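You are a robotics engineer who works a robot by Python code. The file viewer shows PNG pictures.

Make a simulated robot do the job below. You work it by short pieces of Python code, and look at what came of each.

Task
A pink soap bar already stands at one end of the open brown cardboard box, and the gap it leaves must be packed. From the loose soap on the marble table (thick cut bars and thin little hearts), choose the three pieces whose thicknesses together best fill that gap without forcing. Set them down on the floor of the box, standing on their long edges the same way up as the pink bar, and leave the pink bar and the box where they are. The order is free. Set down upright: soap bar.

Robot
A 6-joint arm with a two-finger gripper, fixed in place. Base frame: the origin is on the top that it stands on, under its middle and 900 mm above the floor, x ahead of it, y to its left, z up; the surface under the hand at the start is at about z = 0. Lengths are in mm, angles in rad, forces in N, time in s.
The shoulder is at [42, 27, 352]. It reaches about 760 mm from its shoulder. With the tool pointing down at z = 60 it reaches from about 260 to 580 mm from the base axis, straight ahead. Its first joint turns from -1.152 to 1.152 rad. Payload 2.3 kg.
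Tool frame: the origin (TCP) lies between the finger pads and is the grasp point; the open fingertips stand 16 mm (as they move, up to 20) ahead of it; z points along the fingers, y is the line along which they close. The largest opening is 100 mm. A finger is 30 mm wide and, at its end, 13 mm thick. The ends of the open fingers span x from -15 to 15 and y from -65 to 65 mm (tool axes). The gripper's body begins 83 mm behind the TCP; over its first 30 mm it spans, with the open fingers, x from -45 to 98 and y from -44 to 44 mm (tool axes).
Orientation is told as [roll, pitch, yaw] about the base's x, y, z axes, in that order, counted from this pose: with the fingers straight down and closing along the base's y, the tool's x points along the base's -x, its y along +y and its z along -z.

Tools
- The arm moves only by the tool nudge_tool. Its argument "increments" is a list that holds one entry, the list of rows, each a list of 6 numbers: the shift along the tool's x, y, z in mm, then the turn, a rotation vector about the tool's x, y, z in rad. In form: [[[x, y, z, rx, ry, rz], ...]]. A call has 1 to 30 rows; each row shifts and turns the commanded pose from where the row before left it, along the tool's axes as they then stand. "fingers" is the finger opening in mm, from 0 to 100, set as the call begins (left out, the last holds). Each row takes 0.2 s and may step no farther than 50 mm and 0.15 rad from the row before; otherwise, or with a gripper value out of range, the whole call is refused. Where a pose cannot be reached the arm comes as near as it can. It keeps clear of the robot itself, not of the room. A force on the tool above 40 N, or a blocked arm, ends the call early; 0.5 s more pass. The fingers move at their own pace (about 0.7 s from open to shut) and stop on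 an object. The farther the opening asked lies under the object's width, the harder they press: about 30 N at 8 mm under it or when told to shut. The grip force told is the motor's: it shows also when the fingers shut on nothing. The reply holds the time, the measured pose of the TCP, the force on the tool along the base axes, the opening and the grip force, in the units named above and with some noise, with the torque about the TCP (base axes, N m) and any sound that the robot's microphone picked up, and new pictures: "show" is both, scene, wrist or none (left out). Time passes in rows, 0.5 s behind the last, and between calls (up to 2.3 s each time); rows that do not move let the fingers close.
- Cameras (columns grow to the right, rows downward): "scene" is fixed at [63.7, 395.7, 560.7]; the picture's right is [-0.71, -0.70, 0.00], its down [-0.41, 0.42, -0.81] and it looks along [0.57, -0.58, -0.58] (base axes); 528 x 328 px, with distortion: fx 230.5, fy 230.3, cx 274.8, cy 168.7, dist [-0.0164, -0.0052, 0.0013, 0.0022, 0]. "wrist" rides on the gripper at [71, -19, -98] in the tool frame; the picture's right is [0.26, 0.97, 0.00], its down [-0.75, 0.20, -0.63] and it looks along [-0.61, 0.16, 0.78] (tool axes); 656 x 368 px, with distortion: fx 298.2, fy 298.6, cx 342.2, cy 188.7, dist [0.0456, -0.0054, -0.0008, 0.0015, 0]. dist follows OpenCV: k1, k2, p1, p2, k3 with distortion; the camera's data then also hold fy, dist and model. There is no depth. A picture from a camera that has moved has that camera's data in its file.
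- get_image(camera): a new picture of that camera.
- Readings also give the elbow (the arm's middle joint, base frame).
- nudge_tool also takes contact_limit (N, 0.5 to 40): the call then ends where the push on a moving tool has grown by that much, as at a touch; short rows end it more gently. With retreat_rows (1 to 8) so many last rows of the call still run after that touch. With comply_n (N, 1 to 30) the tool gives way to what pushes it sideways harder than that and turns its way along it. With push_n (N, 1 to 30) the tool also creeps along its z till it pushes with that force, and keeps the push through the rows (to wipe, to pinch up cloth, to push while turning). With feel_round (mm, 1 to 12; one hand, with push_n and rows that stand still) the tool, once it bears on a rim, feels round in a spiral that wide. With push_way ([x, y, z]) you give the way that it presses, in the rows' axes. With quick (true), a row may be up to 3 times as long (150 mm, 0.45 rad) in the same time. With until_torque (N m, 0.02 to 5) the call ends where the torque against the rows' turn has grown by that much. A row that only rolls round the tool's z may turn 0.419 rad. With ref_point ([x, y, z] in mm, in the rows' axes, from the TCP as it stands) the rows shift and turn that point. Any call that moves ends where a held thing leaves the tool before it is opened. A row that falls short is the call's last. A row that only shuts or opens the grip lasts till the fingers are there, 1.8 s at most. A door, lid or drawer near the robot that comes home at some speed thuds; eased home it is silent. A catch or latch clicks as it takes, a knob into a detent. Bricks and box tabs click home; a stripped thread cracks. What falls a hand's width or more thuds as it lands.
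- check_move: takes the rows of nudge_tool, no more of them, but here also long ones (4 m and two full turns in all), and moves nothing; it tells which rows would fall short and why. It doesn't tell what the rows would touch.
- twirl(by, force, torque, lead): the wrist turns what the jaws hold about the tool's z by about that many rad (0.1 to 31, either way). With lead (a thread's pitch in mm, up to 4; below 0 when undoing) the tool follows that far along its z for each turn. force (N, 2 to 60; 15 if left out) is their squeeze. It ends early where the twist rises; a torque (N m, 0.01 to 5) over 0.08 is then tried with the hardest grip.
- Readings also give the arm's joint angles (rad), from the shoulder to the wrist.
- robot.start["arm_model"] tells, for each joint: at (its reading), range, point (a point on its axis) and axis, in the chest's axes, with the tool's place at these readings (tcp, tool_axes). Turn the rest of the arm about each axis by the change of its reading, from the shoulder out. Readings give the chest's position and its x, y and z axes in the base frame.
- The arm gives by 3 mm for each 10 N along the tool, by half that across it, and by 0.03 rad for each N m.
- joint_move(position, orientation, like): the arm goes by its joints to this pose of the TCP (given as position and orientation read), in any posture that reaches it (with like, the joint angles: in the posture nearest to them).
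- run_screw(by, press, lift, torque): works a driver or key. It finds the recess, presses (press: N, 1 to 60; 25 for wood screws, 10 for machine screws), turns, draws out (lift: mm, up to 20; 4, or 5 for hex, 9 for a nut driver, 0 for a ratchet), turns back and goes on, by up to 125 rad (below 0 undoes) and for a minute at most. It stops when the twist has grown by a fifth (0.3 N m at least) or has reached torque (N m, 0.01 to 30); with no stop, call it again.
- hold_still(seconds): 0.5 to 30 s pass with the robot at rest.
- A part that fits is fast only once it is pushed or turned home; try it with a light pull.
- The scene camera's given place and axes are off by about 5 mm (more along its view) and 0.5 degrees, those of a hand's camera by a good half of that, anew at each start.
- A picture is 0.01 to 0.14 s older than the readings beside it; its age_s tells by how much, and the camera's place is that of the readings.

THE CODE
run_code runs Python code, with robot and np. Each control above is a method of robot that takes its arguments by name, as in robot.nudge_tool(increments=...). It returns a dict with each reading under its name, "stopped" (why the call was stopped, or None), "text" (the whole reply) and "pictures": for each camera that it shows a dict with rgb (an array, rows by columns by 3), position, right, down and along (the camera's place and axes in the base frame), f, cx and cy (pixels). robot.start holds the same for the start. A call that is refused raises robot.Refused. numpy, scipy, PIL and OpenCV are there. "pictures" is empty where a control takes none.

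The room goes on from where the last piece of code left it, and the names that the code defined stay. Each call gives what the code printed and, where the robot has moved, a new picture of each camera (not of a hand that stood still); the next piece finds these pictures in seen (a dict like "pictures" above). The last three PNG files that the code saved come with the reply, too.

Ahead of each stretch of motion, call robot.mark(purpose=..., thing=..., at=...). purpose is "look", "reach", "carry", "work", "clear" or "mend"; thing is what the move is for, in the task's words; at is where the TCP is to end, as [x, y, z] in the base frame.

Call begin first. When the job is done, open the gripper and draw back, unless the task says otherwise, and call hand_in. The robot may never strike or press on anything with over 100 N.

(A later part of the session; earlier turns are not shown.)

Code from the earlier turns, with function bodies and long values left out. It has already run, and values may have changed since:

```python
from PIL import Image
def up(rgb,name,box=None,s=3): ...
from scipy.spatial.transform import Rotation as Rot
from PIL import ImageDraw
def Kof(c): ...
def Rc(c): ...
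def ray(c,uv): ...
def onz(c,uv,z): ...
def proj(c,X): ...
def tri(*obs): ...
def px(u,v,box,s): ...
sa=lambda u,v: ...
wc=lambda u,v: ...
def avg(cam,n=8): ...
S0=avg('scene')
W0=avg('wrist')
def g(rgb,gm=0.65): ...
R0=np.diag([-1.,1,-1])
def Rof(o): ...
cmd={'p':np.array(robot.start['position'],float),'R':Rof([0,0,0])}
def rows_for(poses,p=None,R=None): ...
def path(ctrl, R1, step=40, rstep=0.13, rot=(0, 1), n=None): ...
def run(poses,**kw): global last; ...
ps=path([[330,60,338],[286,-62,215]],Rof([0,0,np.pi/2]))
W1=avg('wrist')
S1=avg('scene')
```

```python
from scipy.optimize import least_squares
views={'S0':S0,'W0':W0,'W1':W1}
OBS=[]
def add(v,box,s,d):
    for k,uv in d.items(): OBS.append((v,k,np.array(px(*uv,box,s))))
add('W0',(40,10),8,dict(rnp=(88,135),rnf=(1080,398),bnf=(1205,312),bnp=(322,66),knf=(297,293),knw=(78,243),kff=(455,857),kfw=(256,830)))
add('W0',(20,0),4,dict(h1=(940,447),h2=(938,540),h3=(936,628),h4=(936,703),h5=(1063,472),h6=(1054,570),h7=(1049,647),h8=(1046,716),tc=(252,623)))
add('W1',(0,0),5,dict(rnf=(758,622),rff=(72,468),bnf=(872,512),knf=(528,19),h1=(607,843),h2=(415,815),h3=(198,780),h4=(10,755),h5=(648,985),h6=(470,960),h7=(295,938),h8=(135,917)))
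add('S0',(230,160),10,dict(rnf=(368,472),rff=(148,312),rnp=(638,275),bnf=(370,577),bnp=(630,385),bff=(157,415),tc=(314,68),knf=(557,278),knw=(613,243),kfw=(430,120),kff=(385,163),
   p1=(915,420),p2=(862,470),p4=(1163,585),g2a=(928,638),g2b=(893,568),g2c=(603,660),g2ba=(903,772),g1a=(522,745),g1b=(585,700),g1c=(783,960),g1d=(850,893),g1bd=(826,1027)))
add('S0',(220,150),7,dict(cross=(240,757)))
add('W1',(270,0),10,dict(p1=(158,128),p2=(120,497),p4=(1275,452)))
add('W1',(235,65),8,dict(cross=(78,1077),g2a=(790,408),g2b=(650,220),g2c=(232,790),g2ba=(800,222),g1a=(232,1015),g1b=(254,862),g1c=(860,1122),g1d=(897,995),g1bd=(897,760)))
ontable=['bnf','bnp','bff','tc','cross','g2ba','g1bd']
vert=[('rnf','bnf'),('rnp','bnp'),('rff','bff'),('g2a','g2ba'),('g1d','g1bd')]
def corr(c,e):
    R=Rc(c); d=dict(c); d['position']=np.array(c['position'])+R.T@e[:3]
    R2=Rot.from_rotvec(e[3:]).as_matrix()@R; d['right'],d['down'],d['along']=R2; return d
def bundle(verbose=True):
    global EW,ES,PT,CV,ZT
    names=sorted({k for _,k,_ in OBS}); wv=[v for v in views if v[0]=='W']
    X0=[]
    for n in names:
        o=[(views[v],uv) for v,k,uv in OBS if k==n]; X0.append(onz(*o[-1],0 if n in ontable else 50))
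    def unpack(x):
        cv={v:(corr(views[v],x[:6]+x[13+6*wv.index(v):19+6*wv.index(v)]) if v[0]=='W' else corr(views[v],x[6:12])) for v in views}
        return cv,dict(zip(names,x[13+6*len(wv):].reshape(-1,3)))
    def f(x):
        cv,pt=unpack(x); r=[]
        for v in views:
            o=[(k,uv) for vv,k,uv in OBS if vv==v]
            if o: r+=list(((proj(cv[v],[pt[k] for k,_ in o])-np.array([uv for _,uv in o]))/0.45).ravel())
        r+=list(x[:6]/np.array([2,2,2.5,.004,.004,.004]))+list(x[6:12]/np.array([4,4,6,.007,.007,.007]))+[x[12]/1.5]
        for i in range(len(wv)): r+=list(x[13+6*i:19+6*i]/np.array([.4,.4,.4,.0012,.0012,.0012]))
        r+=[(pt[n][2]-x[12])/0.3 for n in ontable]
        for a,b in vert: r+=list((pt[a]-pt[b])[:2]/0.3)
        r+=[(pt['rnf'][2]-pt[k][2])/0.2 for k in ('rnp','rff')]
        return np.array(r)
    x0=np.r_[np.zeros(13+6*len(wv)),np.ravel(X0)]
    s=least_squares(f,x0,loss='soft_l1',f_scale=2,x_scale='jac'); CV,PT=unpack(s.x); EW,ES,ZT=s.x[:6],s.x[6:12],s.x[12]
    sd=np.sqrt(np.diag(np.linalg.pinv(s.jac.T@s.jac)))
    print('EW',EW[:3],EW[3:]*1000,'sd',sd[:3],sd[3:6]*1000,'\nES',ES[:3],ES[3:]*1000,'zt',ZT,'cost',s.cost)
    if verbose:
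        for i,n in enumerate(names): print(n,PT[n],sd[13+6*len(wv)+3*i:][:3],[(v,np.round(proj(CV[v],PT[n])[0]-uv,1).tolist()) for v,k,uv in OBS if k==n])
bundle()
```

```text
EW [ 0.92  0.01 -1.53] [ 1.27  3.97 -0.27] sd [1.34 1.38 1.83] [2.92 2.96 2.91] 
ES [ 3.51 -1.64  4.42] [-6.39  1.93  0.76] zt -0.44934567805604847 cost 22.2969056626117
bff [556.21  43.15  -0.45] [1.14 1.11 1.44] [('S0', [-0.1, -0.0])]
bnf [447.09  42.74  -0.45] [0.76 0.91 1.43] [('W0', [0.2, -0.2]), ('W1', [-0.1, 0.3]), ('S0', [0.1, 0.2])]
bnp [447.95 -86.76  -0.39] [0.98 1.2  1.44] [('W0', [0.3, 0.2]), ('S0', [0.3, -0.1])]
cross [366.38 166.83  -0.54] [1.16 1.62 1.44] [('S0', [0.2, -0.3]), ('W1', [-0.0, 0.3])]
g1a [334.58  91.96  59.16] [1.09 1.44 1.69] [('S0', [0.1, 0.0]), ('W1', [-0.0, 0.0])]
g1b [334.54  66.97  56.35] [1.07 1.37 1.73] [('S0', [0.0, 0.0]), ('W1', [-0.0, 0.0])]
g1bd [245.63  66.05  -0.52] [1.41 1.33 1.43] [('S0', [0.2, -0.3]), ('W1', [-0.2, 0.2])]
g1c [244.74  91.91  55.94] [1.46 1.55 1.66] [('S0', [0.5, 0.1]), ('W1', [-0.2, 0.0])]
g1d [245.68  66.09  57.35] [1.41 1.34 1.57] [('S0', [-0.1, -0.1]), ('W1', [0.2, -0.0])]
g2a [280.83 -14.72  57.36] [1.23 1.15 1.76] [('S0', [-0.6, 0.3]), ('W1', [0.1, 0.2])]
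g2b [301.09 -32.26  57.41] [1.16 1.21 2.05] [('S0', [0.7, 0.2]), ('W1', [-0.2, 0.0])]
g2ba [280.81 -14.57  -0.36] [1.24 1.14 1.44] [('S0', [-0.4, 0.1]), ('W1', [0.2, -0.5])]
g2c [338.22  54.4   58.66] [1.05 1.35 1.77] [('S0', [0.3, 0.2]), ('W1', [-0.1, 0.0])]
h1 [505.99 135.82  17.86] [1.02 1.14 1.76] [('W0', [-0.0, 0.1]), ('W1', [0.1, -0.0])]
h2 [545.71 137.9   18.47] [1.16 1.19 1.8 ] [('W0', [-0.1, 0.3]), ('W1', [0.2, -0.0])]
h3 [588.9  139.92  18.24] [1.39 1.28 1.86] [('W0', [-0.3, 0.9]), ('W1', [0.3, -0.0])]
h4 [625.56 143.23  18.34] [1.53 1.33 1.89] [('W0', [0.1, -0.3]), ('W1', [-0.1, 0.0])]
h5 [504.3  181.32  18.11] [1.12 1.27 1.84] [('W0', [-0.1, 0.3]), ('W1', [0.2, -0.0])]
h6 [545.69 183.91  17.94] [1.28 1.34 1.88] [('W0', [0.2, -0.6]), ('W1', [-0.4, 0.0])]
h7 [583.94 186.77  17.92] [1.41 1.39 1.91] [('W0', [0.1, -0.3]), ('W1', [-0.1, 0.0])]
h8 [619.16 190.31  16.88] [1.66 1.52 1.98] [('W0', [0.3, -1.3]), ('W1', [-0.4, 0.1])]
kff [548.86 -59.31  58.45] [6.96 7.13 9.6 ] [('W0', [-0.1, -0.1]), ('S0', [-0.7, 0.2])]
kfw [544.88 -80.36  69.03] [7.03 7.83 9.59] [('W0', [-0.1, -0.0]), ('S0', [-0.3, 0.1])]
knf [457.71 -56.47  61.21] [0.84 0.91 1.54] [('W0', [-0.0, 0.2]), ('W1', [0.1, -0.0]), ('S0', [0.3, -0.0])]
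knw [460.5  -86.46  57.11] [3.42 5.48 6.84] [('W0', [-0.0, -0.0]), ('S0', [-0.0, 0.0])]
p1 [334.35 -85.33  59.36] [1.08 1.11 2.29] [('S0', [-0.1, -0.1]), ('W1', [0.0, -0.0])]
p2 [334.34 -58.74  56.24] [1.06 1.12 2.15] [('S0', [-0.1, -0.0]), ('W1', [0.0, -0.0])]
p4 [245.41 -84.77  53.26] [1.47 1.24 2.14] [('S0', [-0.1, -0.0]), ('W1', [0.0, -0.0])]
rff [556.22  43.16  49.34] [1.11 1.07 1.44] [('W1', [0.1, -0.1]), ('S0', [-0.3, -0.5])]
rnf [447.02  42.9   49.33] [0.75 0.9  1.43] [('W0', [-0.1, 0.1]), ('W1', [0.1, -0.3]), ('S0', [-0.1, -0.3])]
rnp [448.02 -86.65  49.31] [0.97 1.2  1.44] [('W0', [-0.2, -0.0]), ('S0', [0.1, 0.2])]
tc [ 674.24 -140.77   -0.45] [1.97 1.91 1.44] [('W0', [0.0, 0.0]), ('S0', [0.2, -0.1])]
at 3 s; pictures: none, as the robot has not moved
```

```python
TC=dict(W1); TC.update(position=np.array([71,-19,-98.]),right=np.array([0.2588,0.9659,0]),down=np.array([-0.749,0.2007,-0.6314]),along=np.array([-0.61,0.1634,0.7754]))
def overlay(c,lines,name,box,s,gm=0.65,rgb=None):
    im=Image.fromarray(g(c['rgb'] if rgb is None else rgb,gm).astype(np.uint8)).crop(box); im=im.resize((int(im.width*s),int(im.height*s)),Image.BICUBIC); d=ImageDraw.Draw(im)
    for L,col in lines:
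        L=np.array(L,float); Q=np.vstack([np.linspace(L[i],L[i+1],8) for i in range(len(L)-1)])
        uv=(proj(c,Q)+0.5-np.array(box[:2]))*s-0.5; d.line([tuple(p) for p in uv],fill=col,width=1)
    im.save(name)
L=[]
for y in (50,-50):
    for z in (16,10,0,-10,-20): L.append(([[-15,y,z],[15,y,z]],'red' if z==16 else 'yellow'))
    for x in (-15,0,15): L.append(([[x,y,16],[x,y,-20]],'yellow'))
    L.append(([[-15,y,16],[-15,y*1.26,16],[15,y*1.26,16],[15,y,16]],'red'))
overlay(TC,L,'a.png',(425,140,525,260),9,0.55,W0['rgb'])
overlay(TC,L,'b.png',(155,80,245,220),8,0.6,W1['rgb'])
up(g(S0['rgb'],0.5),'c.png',(165,110,265,205),11)
```

```text
at 3 s; pictures: a.png, b.png, c.png
```

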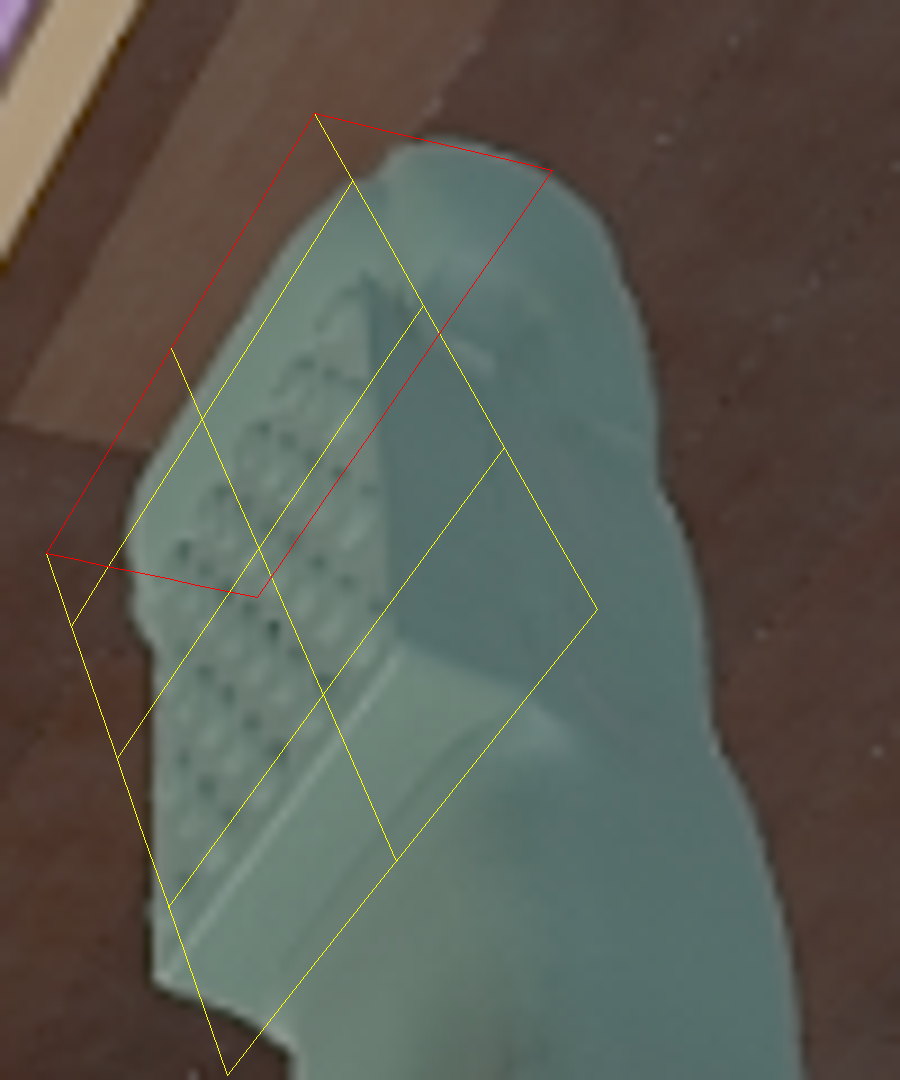

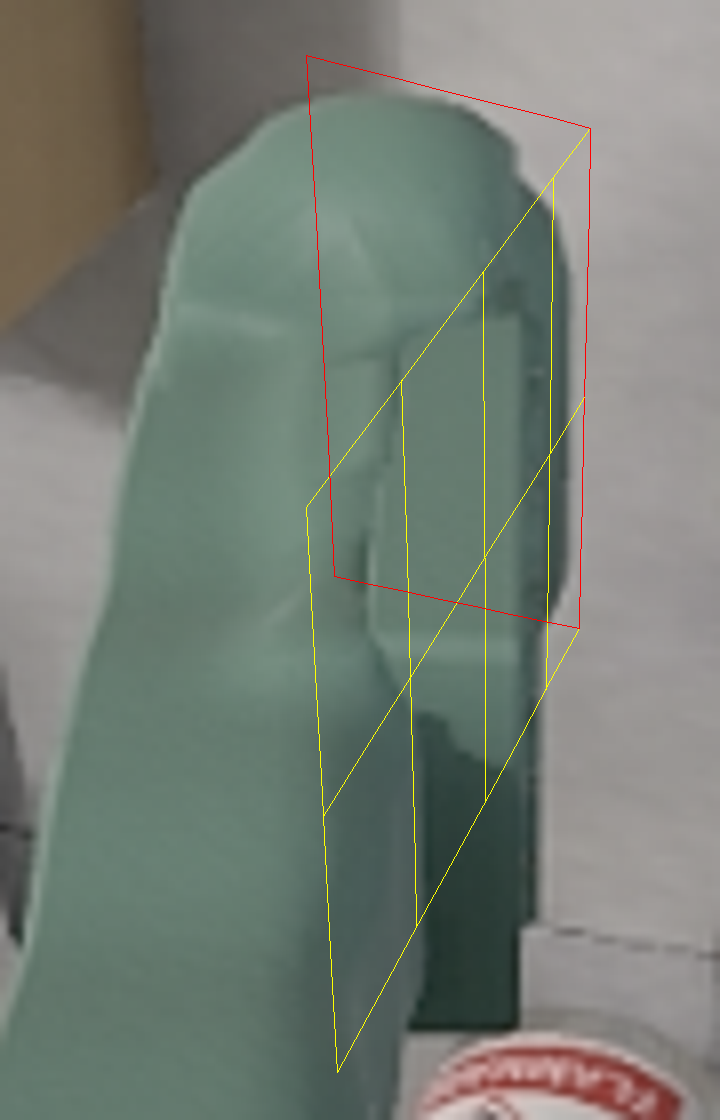

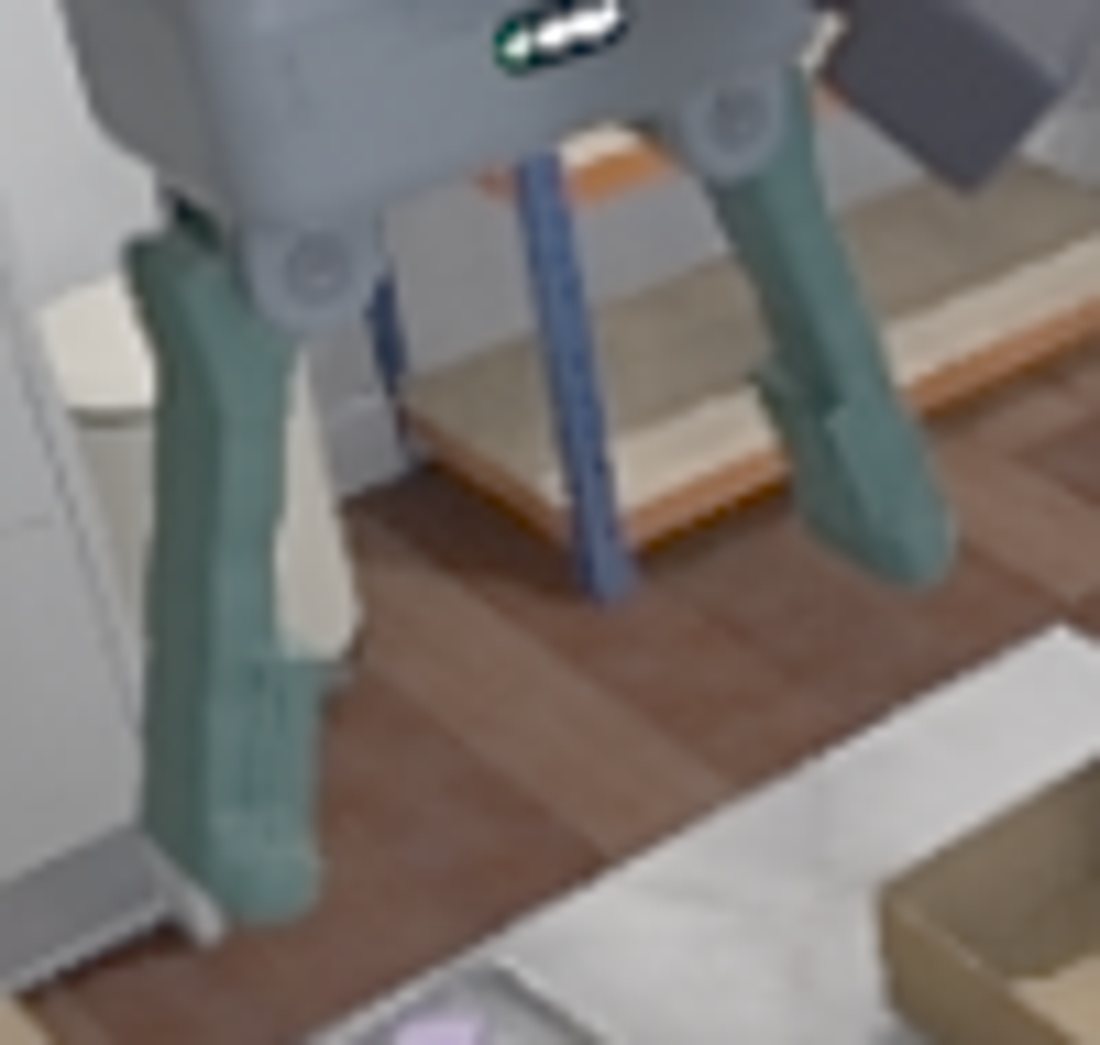

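```python
TC2=corr(TC,EW)
def mirror_tri(c,uvL,uvR):
    o1=np.array(c['position']);d1=ray(c,uvR);M=np.array([1,-1,1]);o2=o1*M;d2=ray(c,uvL)*M
    t=np.linalg.lstsq(np.c_[d1,-d2],o2-o1,rcond=None)[0]; return o1+d1*t[0],o2+d2*t[1]
for c in (TC,TC2):
  for n,l,r in [('rear+',(520,645),(395,645)),('rear-',(520,1030),(158,980)),('front+',(520,315),(365,280)),('tip+',(570,260),(290,240)),('tip-',(568,590),(130,510)),('notch',(518,170),(385,170)),('outer',(175,305),(655,440))]:
    print(n,mirror_tri(c,px(*l,(155,80),8),px(*r,(425,140),9)))
S=CV['S0']
def onx(c,uv,x):
    d=ray(c,uv); o=np.array(c['position'],float); return o+d*(x-o[0])/d[0]
def ony(c,uv,y):
    d=ray(c,uv); o=np.array(c['position'],float); return o+d*(y-o[1])/d[1]
t0=np.array(robot.start['position'])
for n,uv,dx in [('pivL',(315,265),-22),('pivR',(735,115),-22),('tipL',(270,920),-12),('tipR',(920,585),-12),('padrearR',(825,420),-12),('padfrontR',(885,545),-12),('padrearL',(350,675),-12),('padfrontL',(318,870),-12)]:
    print(n,onx(S,px(*uv,(165,110),11),t0[0]+dx)-t0)
up(g(W1['rgb'],0.7),'a.png',(60,80,600,368),2.6)
up(g(S1['rgb'],0.5),'b.png',(305,115,385,195),12)
```

```text
rear+ (array([ 13.07,  41.61, -22.35]), array([ 12.77,  41.61, -22.58]))
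rear- (array([ -6.1 ,  41.09, -23.52]), array([ -6.34,  41.09, -23.76]))
front+ (array([13.69, 49.07,  3.41]), array([11.95, 49.17,  2.35]))
tip+ (array([10.61, 49.46, 11.04]), array([10.49, 49.46, 10.97]))
tip- (array([-5.44, 48.3 ,  8.48]), array([-6.46, 48.35,  7.73]))
notch (array([15.51, 51.71, 10.91]), array([14.72, 51.73, 10.49]))
outer (array([13.16, 60.95, -3.85]), array([12.48, 60.97, -4.28]))
rear+ (array([ 14.72,  41.07, -24.55]), array([ 14.46,  41.08, -24.74]))
rear- (array([ -4.37,  40.65, -25.56]), array([ -4.6 ,  40.65, -25.8 ]))
front+ (array([15.02, 48.64,  1.29]), array([13.39, 48.74,  0.3 ]))
tip+ (array([11.89, 49.08,  8.96]), array([11.87, 49.08,  8.94]))
tip- (array([-4.16, 48.02,  6.59]), array([-5.11, 48.06,  5.88]))
notch (array([16.75, 51.3 ,  8.81]), array([16.09, 51.31,  8.46]))
outer (array([14.42, 60.51, -5.78]), array([13.85, 60.52, -6.15]))
pivL [-22.    39.42  83.76]
pivR [-22.   -22.72  83.73]
tipL [-12.    62.5  -12.44]
tipR [-12.   -54.97 -12.39]
padrearR [-12.   -39.35  25.56]
padfrontR [-12.   -48.57  -1.55]
padrearL [-12.    43.02  19.64]
padfrontL [-12.    54.17  -8.36]
at 3 s; pictures: a.png, b.png
```

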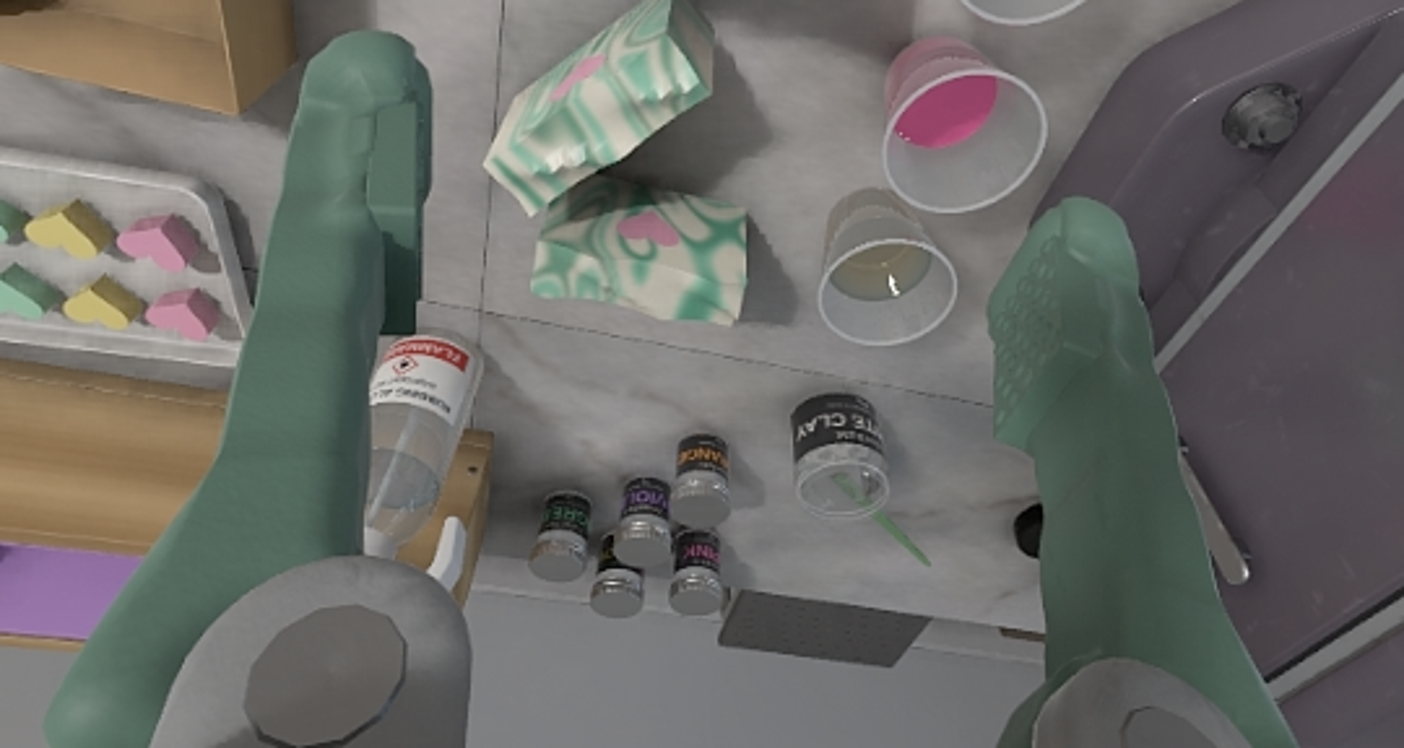

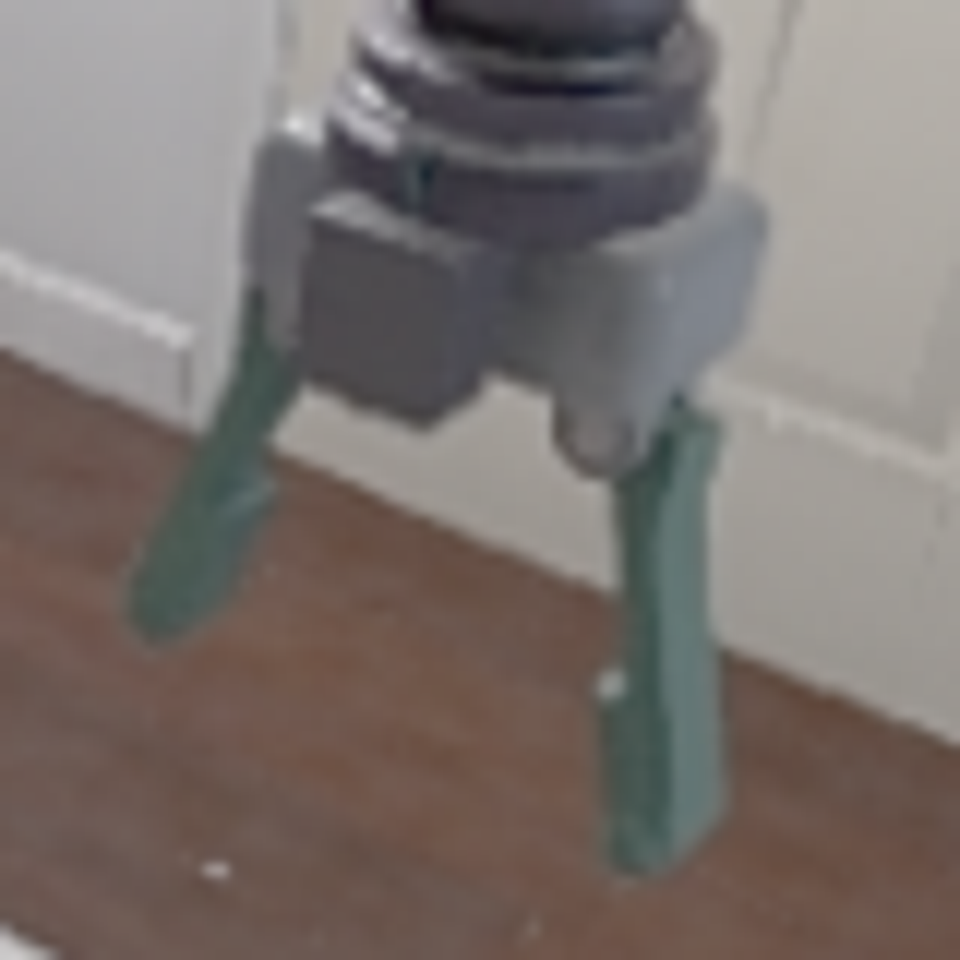

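```python
C1=CV['W1']
pa=lambda u,v:px(u,v,(270,0),10)
print('bottom edge',[onz(C1,pa(*p),ZT) for p in [(262,-5),(400,48),(850,190),(1188,292)]])
for z in (54,57,60): print(z,[onz(C1,pa(*p),z) for p in [(158,128),(120,497),(1275,452),(1162,783)]])
for n,c,pts in [('c3',(1010,537),[(930,115),(1098,85),(1000,195),(1040,19)]),('c2',(936,667),[(880,300),(1017,292),(935,356),(960,235)]),('c1',(826,797),[(824,420),(941,420),(872,467),(890,379)])]:
    for z in (50,55):
        Q=np.array([onz(C1,px(*p,(0,0),2.2),z)[:2] for p in pts]); s=np.linalg.lstsq(np.c_[2*Q,np.ones(4)],(Q**2).sum(1),rcond=None)[0]
        print(n,z,s[:2],np.sqrt(s[2]+s[0]**2+s[1]**2),onz(CV['S0'],sa(*c),z))
pb=lambda u,v:px(u,v,(235,65),8)
print('g2 bottom',[onz(C1,pb(*p),ZT) for p in [(673,57),(800,222),(187,418)]])
print('g2 top',[onz(C1,pb(*p),57) for p in [(650,220),(790,408),(86,630),(232,790)]])
print([robot.get_image(camera='wrist')['pictures']['wrist']['position'] for i in range(3)])
```

```text
bottom edge [array([334.02, -85.94,  -0.45]), array([321.48, -85.24,  -0.45]), array([279.44, -85.03,  -0.45]), array([246.45, -85.05,  -0.45])]
54 [array([335.02, -84.26,  54.  ]), array([334.62, -58.06,  54.  ]), array([245.6 , -84.91,  54.  ]), array([245.29, -58.29,  54.  ])]
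57 [array([334.66, -84.85,  57.  ]), array([334.27, -58.95,  57.  ]), array([246.27, -85.49,  57.  ]), array([245.96, -59.18,  57.  ])]
60 [array([334.29, -85.44,  60.  ]), array([333.91, -59.85,  60.  ]), array([246.94, -86.07,  60.  ]), array([246.63, -60.07,  60.  ])]
c3 50 [193.38 -91.54] 30.08412583440505 [193.77 -96.51  50.  ]
c3 55 [195.47 -92.37] 29.514358802721784 [192.5  -91.73  55.  ]
c2 50 [181.99 -14.72] 30.348914284624275 [183.49 -19.42  50.  ]
c2 55 [184.29 -17.01] 29.77413239127839 [182.32 -15.4   55.  ]
c1 50 [182.79  62.09] 30.264151198136897 [183.47  55.38  50.  ]
c1 55 [185.08  58.35] 29.690974643514412 [182.3   58.67  55.  ]
g2 bottom [array([301.71, -30.53,  -0.45]), array([280.85, -13.95,  -0.45]), array([358.  ,  35.85,  -0.45])]
g2 top [array([300.95, -32.15,  57.  ]), array([280.91, -14.72,  57.  ]), array([357.83,  36.23,  57.  ]), array([338.34,  55.57,  57.  ])]
[array([ 304.2, -134.3,  312.7]), array([ 304.2, -134.3,  312.7]), array([ 304.2, -134.3,  312.7])]
at 3 s; pictures: none, as the robot has not moved
```

```python
RCT=Rc(TC)
def tcp_of(c):
    R=Rc(c).T@RCT; return np.array(c['position'])-R@np.array([71,-19,-98.]),R
print(tcp_of(W0)[0],tcp_of(W1)[0])
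robot.mark(purpose='reach',thing='purple soap bar',at=[290,-72,100])
run(path([[290.8,-71,170],[290.8,-71,100.5]],Rof([0,0,np.pi/2-0.003]),step=30))
W2=avg('wrist');S2=avg('scene')
print(tcp_of(W2))
up(g(W2['rgb'],0.8),'a.png',(170,30,530,260),4)
up(g(S2['rgb'],0.6),'b.png',(295,165,385,255),12)
```

```text
[357.01 232.04 337.9 ] [285.16 -63.41 214.63]
time: 4.9
position: [293.5, -69.4, 102.8]
orientation: [0.003, 0.0, 1.571]
ft_force: [0.0, -0.2, 0.1]
wrist_torque: [0.06, -0.02, 0.01]
width: 100.1
finger_force: 0.1
joint angles: [0.232, 0.723, 0.0, 2.377, -0.003, 0.044, -1.799]
elbow: [258.1, -60.4, 554.3]
joints allow a turn about the tool's z of: [5.061, -1.571]
chest position: [1.5, -0.2, 351.6]
chest axes: [[1.0, 0.0, 0.0], [0.0, 1.0, 0.0], [0.0, 0.0, 1.0]]
cmd [290.8 -71.  100.5] stopped None
wrist noise 2.2008510522348392
scene noise 0.7236417535986401
(array([292.15, -70.14, 103.41]), array([[-0., -1., -0.],
       [-1.,  0., -0.],
       [ 0.,  0., -1.]]))
at 5 s; pictures: scene, wrist, a.png, b.png
```

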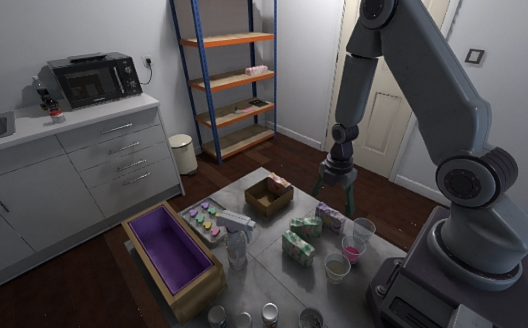

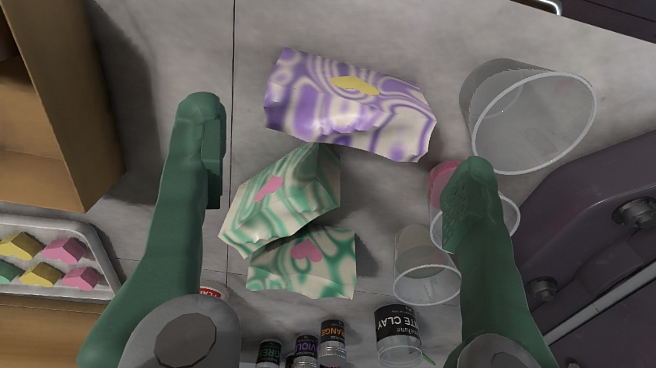

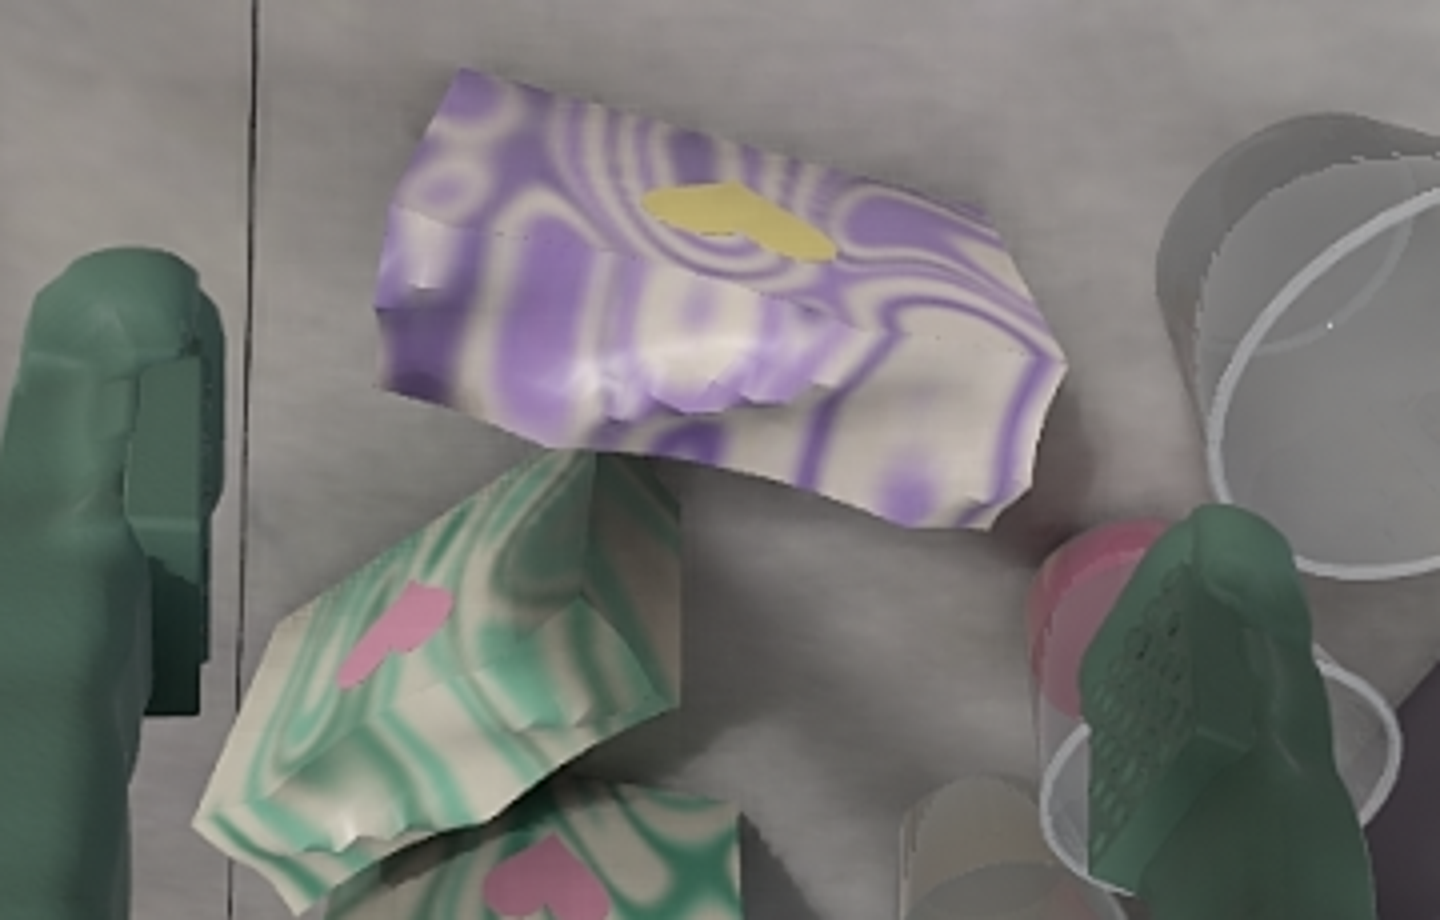

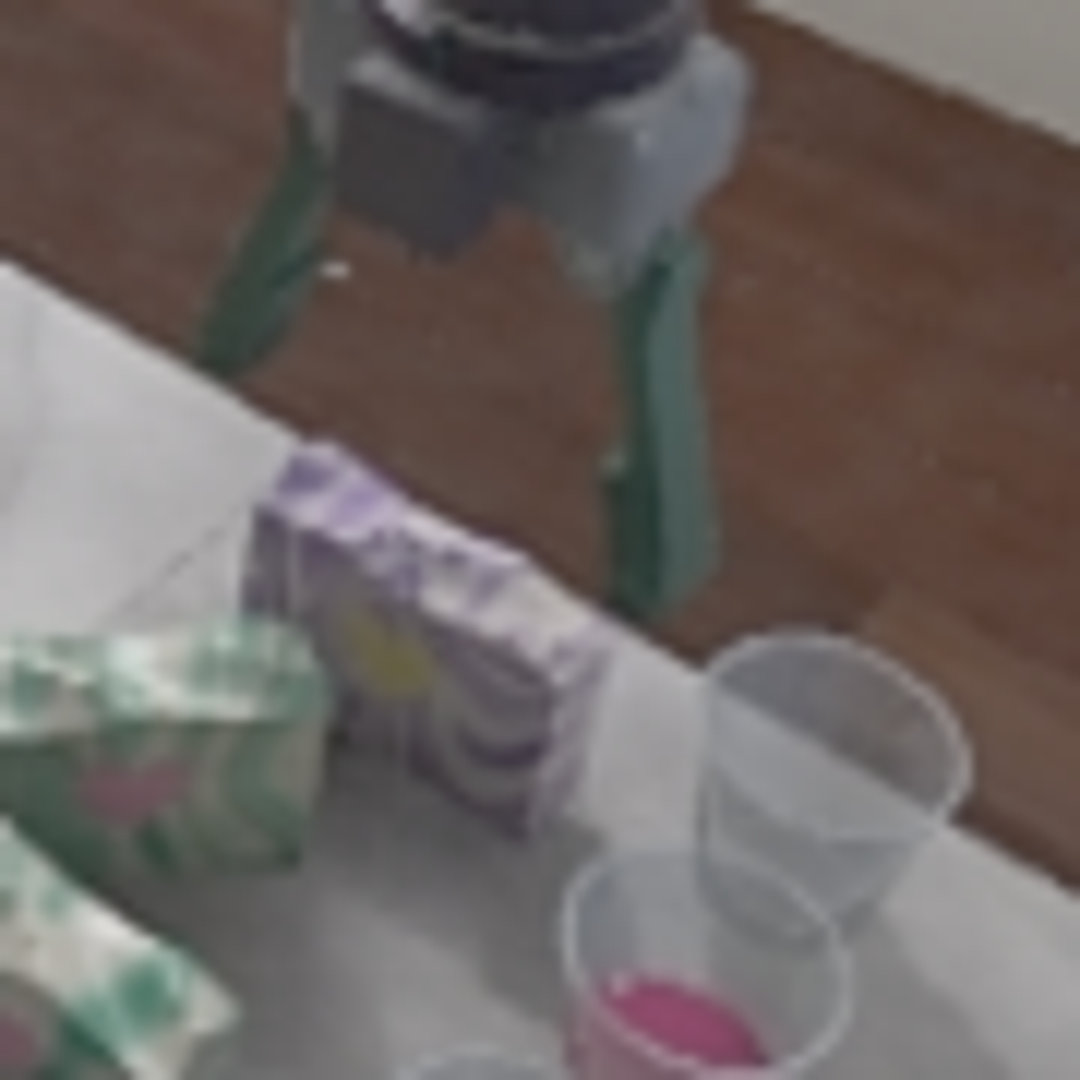

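```python
views['W2']=W2
add('W2',(170,30),4,dict(p1=(393,206),p2=(378,386),p3=(990,531),p4=(1069,366),pb1=(461,66),pb4=(986,204),pr1=(374,308),pr2=(1032,486),pht=(737,183),g2a=(680,707),g2b=(582,593),g2c=(300,917),g2d=(192,826),g2ba=(680,508),g2bd=(278,622),g1bd=(741,799)))
add('W1',(270,0),10,dict(p3=(1162,783),pb4=(1188,292),pr1=(130,312),pr2=(1222,668),pht=(733,187)))
add('W1',(235,65),8,dict(g2d=(86,630),g2bd=(187,418)))
ontable+=['pb1','pb4','g2bd']; vert+=[('p1','pb1'),('p4','pb4'),('g2d','g2bd')]
up(g(W2['rgb'],0.7),'a.png',(0,130,380,310),3.6)
bundle()
```

```text
EW [-0.15 -0.56 -1.65] [ 2.41  2.88 -2.7 ] sd [1.2  1.28 1.51] [2.6  2.73 2.92] 
ES [ 3.12 -3.01  5.52] [-4.3   1.01  2.98] zt -0.37259893182084003 cost 40.060553906447936
bff [555.2   42.78  -0.38] [1.04 1.09 1.37] [('S0', [-0.1, -0.0])]
bnf [446.45  42.64  -0.38] [0.74 0.88 1.36] [('W0', [0.1, -0.2]), ('W1', [-0.1, 0.3]), ('S0', [0.1, 0.3])]
bnp [447.05 -86.41  -0.32] [0.95 1.13 1.36] [('W0', [0.3, 0.2]), ('S0', [0.3, 0.0])]
cross [365.94 166.68  -0.42] [1.12 1.47 1.36] [('S0', [0.1, -0.2]), ('W1', [0.0, 0.2])]
g1a [334.27  91.65  59.74] [1.04 1.38 1.67] [('S0', [0.0, 0.0]), ('W1', [-0.0, 0.0])]
g1b [334.21  66.71  56.94] [1.02 1.32 1.71] [('S0', [-0.0, -0.0]), ('W1', [0.0, -0.0])]
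g1bd [245.27  65.58  -0.5 ] [1.22 1.27 1.36] [('S0', [0.1, -0.1]), ('W1', [-0.1, -0.4]), ('W2', [-0.3, 0.7])]
g1c [244.62  91.64  56.83] [1.29 1.48 1.64] [('S0', [0.4, 0.1]), ('W1', [-0.2, 0.0])]
g1d [245.39  65.66  58.38] [1.23 1.28 1.55] [('S0', [-0.1, -0.2]), ('W1', [0.4, -0.1])]
g2a [280.65 -14.65  58.85] [1.08 1.11 1.41] [('S0', [-0.7, 0.2]), ('W1', [-0.0, 0.7]), ('W2', [0.0, -0.2])]
g2b [300.64 -32.24  57.53] [1.03 1.19 1.65] [('S0', [0.7, 0.4]), ('W1', [0.0, -0.1]), ('W2', [-0.2, 0.1])]
g2ba [280.66 -14.44  -0.23] [1.08 1.08 1.36] [('S0', [-0.6, 0.3]), ('W1', [-0.1, -0.7]), ('W2', [0.3, -0.0])]
g2bd [357.6   35.98  -0.36] [0.87 1.02 1.36] [('W2', [0.2, 0.0]), ('W1', [-0.1, -0.0])]
g2c [337.38  53.87  60.29] [0.94 1.33 1.51] [('S0', [0.5, -0.0]), ('W1', [0.2, 0.5]), ('W2', [-0.3, -0.3])]
g2d [357.52  35.98  57.74] [0.87 1.05 1.39] [('W2', [-0.0, -0.1]), ('W1', [-0.2, 0.1])]
h1 [505.33 135.52  17.84] [0.99 1.06 1.71] [('W0', [-0.0, 0.0]), ('W1', [0.0, -0.0])]
h2 [544.99 137.56  18.33] [1.1  1.11 1.73] [('W0', [-0.1, 0.2]), ('W1', [0.1, -0.0])]
h3 [588.07 139.52  17.99] [1.27 1.2  1.78] [('W0', [-0.2, 0.7]), ('W1', [0.3, -0.0])]
h4 [624.69 142.82  17.98] [1.4  1.26 1.81] [('W0', [0.2, -0.5]), ('W1', [-0.2, 0.0])]
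h5 [503.7  180.96  18.11] [1.1  1.15 1.77] [('W0', [-0.1, 0.3]), ('W1', [0.2, -0.0])]
h6 [545.01 183.5   17.84] [1.24 1.23 1.81] [('W0', [0.2, -0.7]), ('W1', [-0.4, 0.0])]
h7 [583.22 186.35  17.69] [1.33 1.28 1.83] [('W0', [0.1, -0.4]), ('W1', [-0.2, 0.0])]
h8 [618.27 189.78  16.6 ] [1.55 1.42 1.9 ] [('W0', [0.3, -1.5]), ('W1', [-0.4, 0.1])]
kff [546.89 -58.31  59.62] [6.9  7.07 9.55] [('W0', [-0.1, -0.1]), ('S0', [-0.6, 0.2])]
kfw [542.5  -78.8   70.68] [6.97 7.76 9.53] [('W0', [-0.1, -0.0]), ('S0', [-0.2, 0.1])]
knf [457.07 -56.47  61.12] [0.81 0.87 1.51] [('W0', [-0.1, 0.4]), ('W1', [0.2, -0.0]), ('S0', [0.3, 0.0])]
knw [458.66 -84.67  58.97] [3.39 5.43 6.79] [('W0', [-0.0, -0.0]), ('S0', [-0.1, 0.0])]
p1 [333.75 -84.98  60.14] [0.99 1.   1.58] [('S0', [-0.1, -0.0]), ('W1', [0.2, 0.5]), ('W2', [-0.4, -0.3])]
p2 [333.84 -58.68  56.37] [0.97 1.08 1.7 ] [('S0', [-0.1, 0.1]), ('W1', [0.2, -0.1]), ('W2', [-0.1, 0.1])]
p3 [246.27 -59.69  59.87] [1.31 1.32 1.96] [('W2', [0.0, -0.0]), ('W1', [-0.0, 0.0])]
p4 [245.8  -85.07  57.25] [1.27 1.16 1.52] [('S0', [-0.1, -0.9]), ('W1', [0.1, 0.3]), ('W2', [-0.0, -0.3])]
pb1 [334.02 -84.92  -0.33] [0.99 0.99 1.37] [('W2', [0.4, -0.0])]
pb4 [245.85 -85.17  -0.45] [1.27 1.15 1.36] [('W2', [-0.1, 0.7]), ('W1', [0.2, -0.6])]
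pht [290.53 -86.41  24.19] [1.14 1.25 3.08] [('W2', [-0.0, 0.0]), ('W1', [0.0, -0.0])]
pr1 [333.86 -74.03  65.05] [1.01 1.17 2.14] [('W2', [0.0, 0.0]), ('W1', [-0.0, -0.0])]
pr2 [246.04 -70.76  64.82] [1.32 1.28 1.93] [('W2', [0.2, -0.1]), ('W1', [-0.2, 0.1])]
rff [555.2   42.78  49.36] [1.   1.05 1.42] [('W1', [0.1, -0.0]), ('S0', [-0.2, -0.5])]
rnf [446.4   42.77  49.36] [0.73 0.88 1.41] [('W0', [-0.1, 0.2]), ('W1', [0.2, -0.3]), ('S0', [-0.1, -0.3])]
rnp [447.12 -86.3   49.34] [0.94 1.13 1.41] [('W0', [-0.3, 0.0]), ('S0', [0.2, 0.3])]
tc [ 672.61 -140.28   -0.37] [1.8  1.81 1.36] [('W0', [0.1, 0.0]), ('S0', [0.2, -0.1])]
at 5 s; pictures: a.png
```

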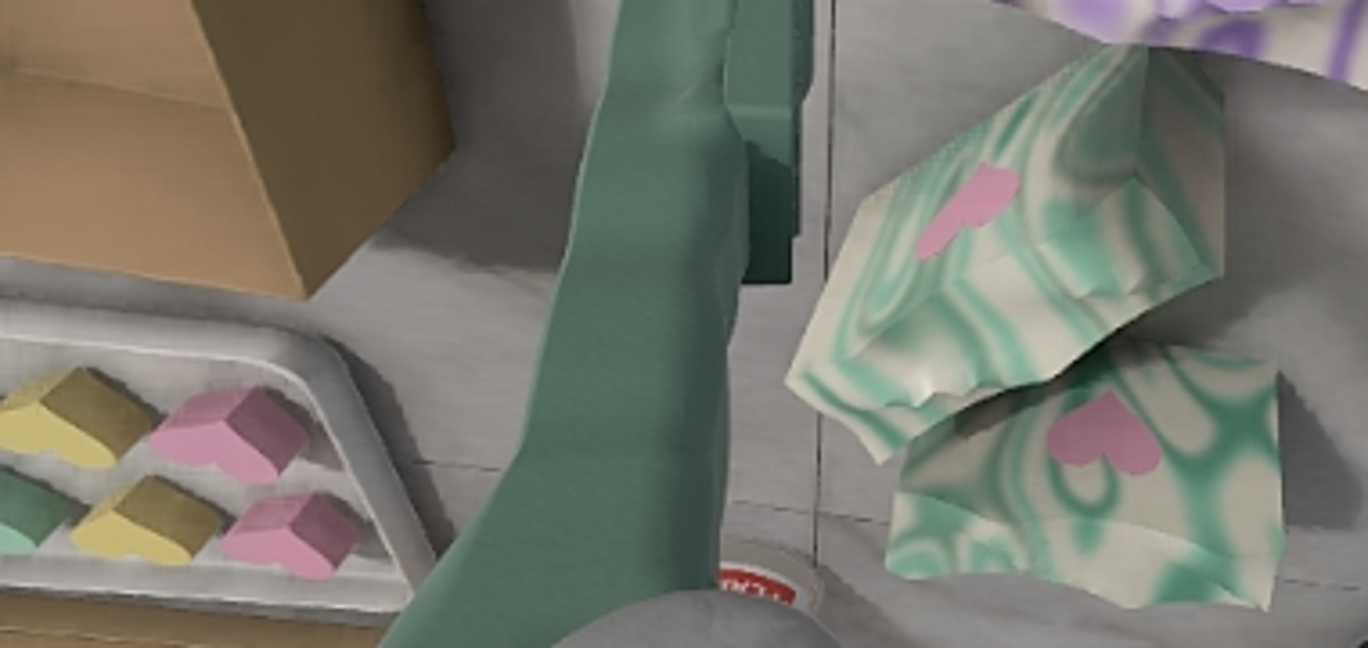

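```python
add('W2',(0,130),3.6,dict(rnf=(305,300),bnf=(456,146),h1=(207,414),h2=(45,396),h5=(270,518),h6=(122,503),g1a=(886,568),g1b=(893,491),g1c=(1269,611),g1d=(1284,543),cross=(817,511)))
robot.mark(purpose='reach',thing='purple soap bar',at=[290,-72,66])
tgt=np.array([290.1,-72,66.3]); act=tcp_of(W2)[0]
goal=cmd['p']+tgt-act
run(path([[goal[0],goal[1],88],goal],Rof([0,0,np.pi/2-0.002]),step=6),fingers=97,contact_limit=5)
W3=avg('wrist');S3=avg('scene')
print(tcp_of(W3)[0])
up(g(W3['rgb'],0.8),'a.png',(150,40,560,280),3.4)
up(g(S3['rgb'],0.6),'b.png',(295,165,385,255),12)
```

```text
time: 7.1
position: [289.5, -71.8, 63.1]
orientation: [0.001, 0.0, 1.571]
ft_force: [-0.9, -0.1, 0.2]
wrist_torque: [0.01, 0.01, 0.02]
width: 96.4
finger_force: 0.1
joint angles: [0.243, 0.885, 0.0, 2.351, 0.002, -0.091, -1.815]
elbow: [287.6, -72.7, 519.7]
joints allow a turn about the tool's z of: [4.887, -1.222]
chest position: [1.5, -0.2, 351.6]
chest axes: [[1.0, 0.0, 0.0], [0.0, 1.0, 0.0], [0.0, 0.0, 1.0]]
cmd [288.75 -72.86  63.39] stopped None
wrist noise 1.775808717477353
scene noise 0.725338235662974
[289.7  -72.41  63.32]
at 7 s; pictures: scene, wrist, a.png, b.png
```

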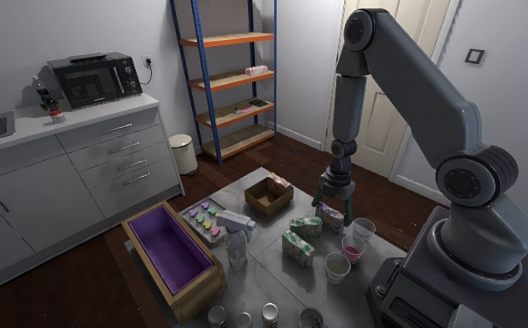

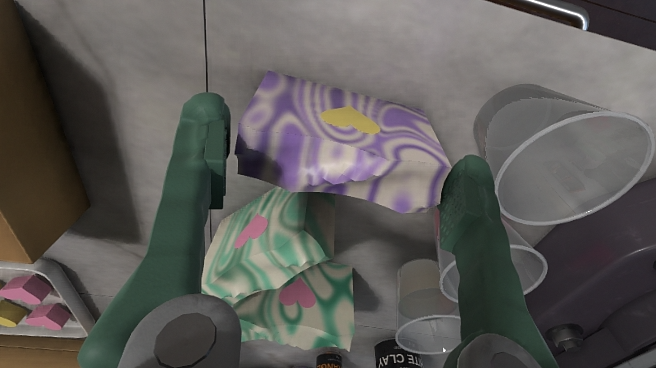

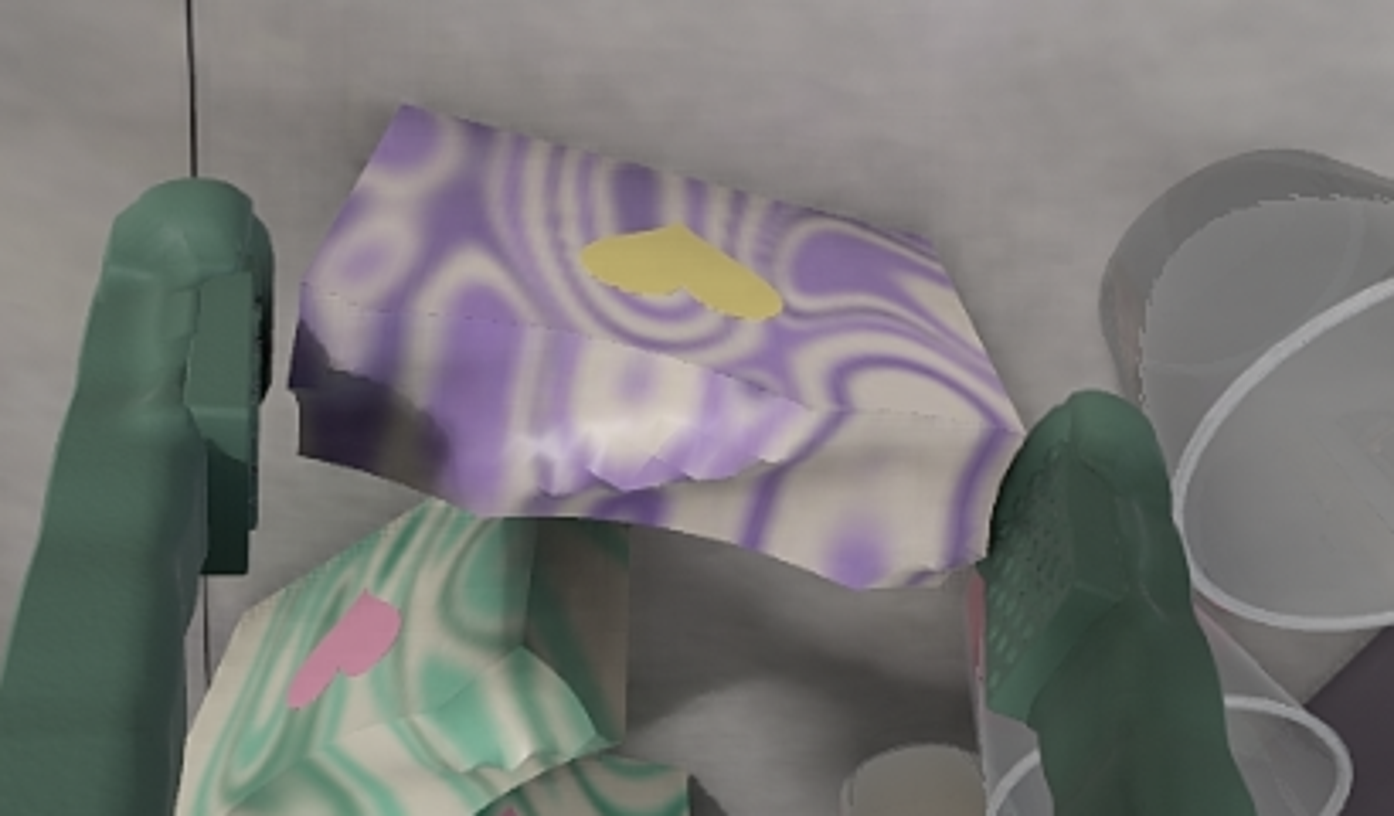

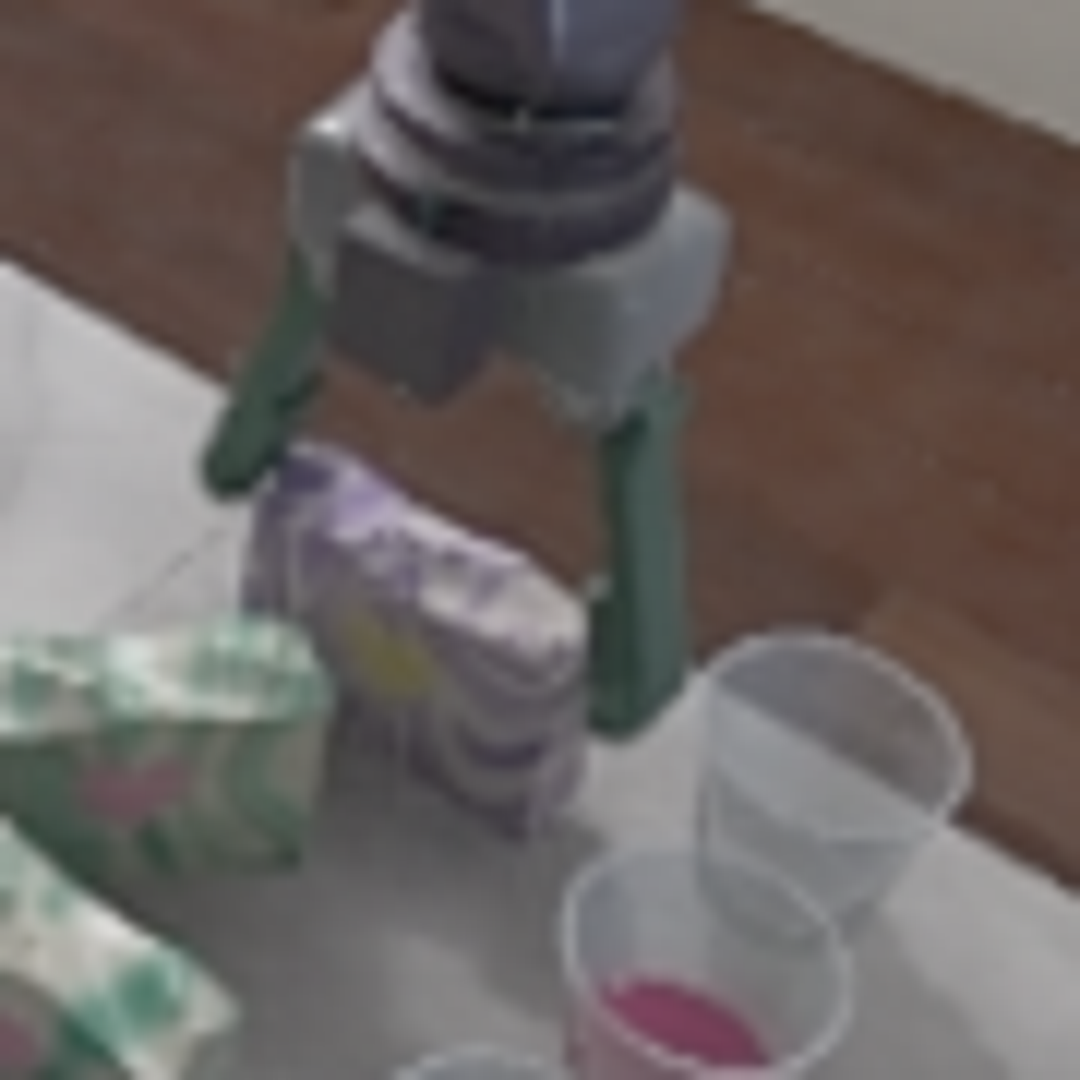

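```python
cmd['p']=cmd['p']+np.array([0.9,0.2,0])   # book-keeping: true commanded pose
def still(n): return [(cmd['p'].copy(),cmd['R'].copy())]*n
run([(np.array([289.8,-72.2,65.8]),cmd['R'])])
run(still(3),fingers=82)
W4=avg('wrist')
print(tcp_of(W4)[0])
up(g(W4['rgb'],0.8),'a.png',(150,40,560,280),3.4)
```

```text
time: 7.6
position: [290.2, -71.3, 64.0]
orientation: [0.001, 0.0, 1.571]
ft_force: [-0.1, -0.3, 0.0]
wrist_torque: [0.01, 0.02, -0.01]
width: 96.4
finger_force: 0.1
joint angles: [0.241, 0.874, 0.0, 2.356, 0.003, -0.087, -1.813]
elbow: [284.7, -68.1, 521.9]
joints allow a turn about the tool's z of: [4.887, -1.222]
chest position: [1.5, -0.2, 351.6]
chest axes: [[1.0, 0.0, 0.0], [0.0, 1.0, 0.0], [0.0, 0.0, 1.0]]
cmd [289.8 -72.2  65.8] stopped None
time: 8.8
position: [290.4, -71.5, 64.0]
orientation: [0.001, 0.0, 1.571]
ft_force: [-0.1, 0.4, -0.2]
mean force: [-0.13, -0.06, 0.28]
wrist_torque: [-0.01, 0.06, -0.02]
width: 89.6
finger_force: 23.8
joint angles: [0.241, 0.874, 0.0, 2.356, 0.003, -0.087, -1.815]
elbow: [284.7, -68.1, 521.9]
joints allow a turn about the tool's z of: [4.887, -1.222]
chest position: [1.5, -0.2, 351.6]
chest axes: [[1.0, 0.0, 0.0], [0.0, 1.0, 0.0], [0.0, 0.0, 1.0]]
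cmd [289.8 -72.2  65.8] stopped None
wrist noise 1.3411129510809248
[288.18 -71.47  64.81]
at 9 s; pictures: scene, wrist, a.png
```

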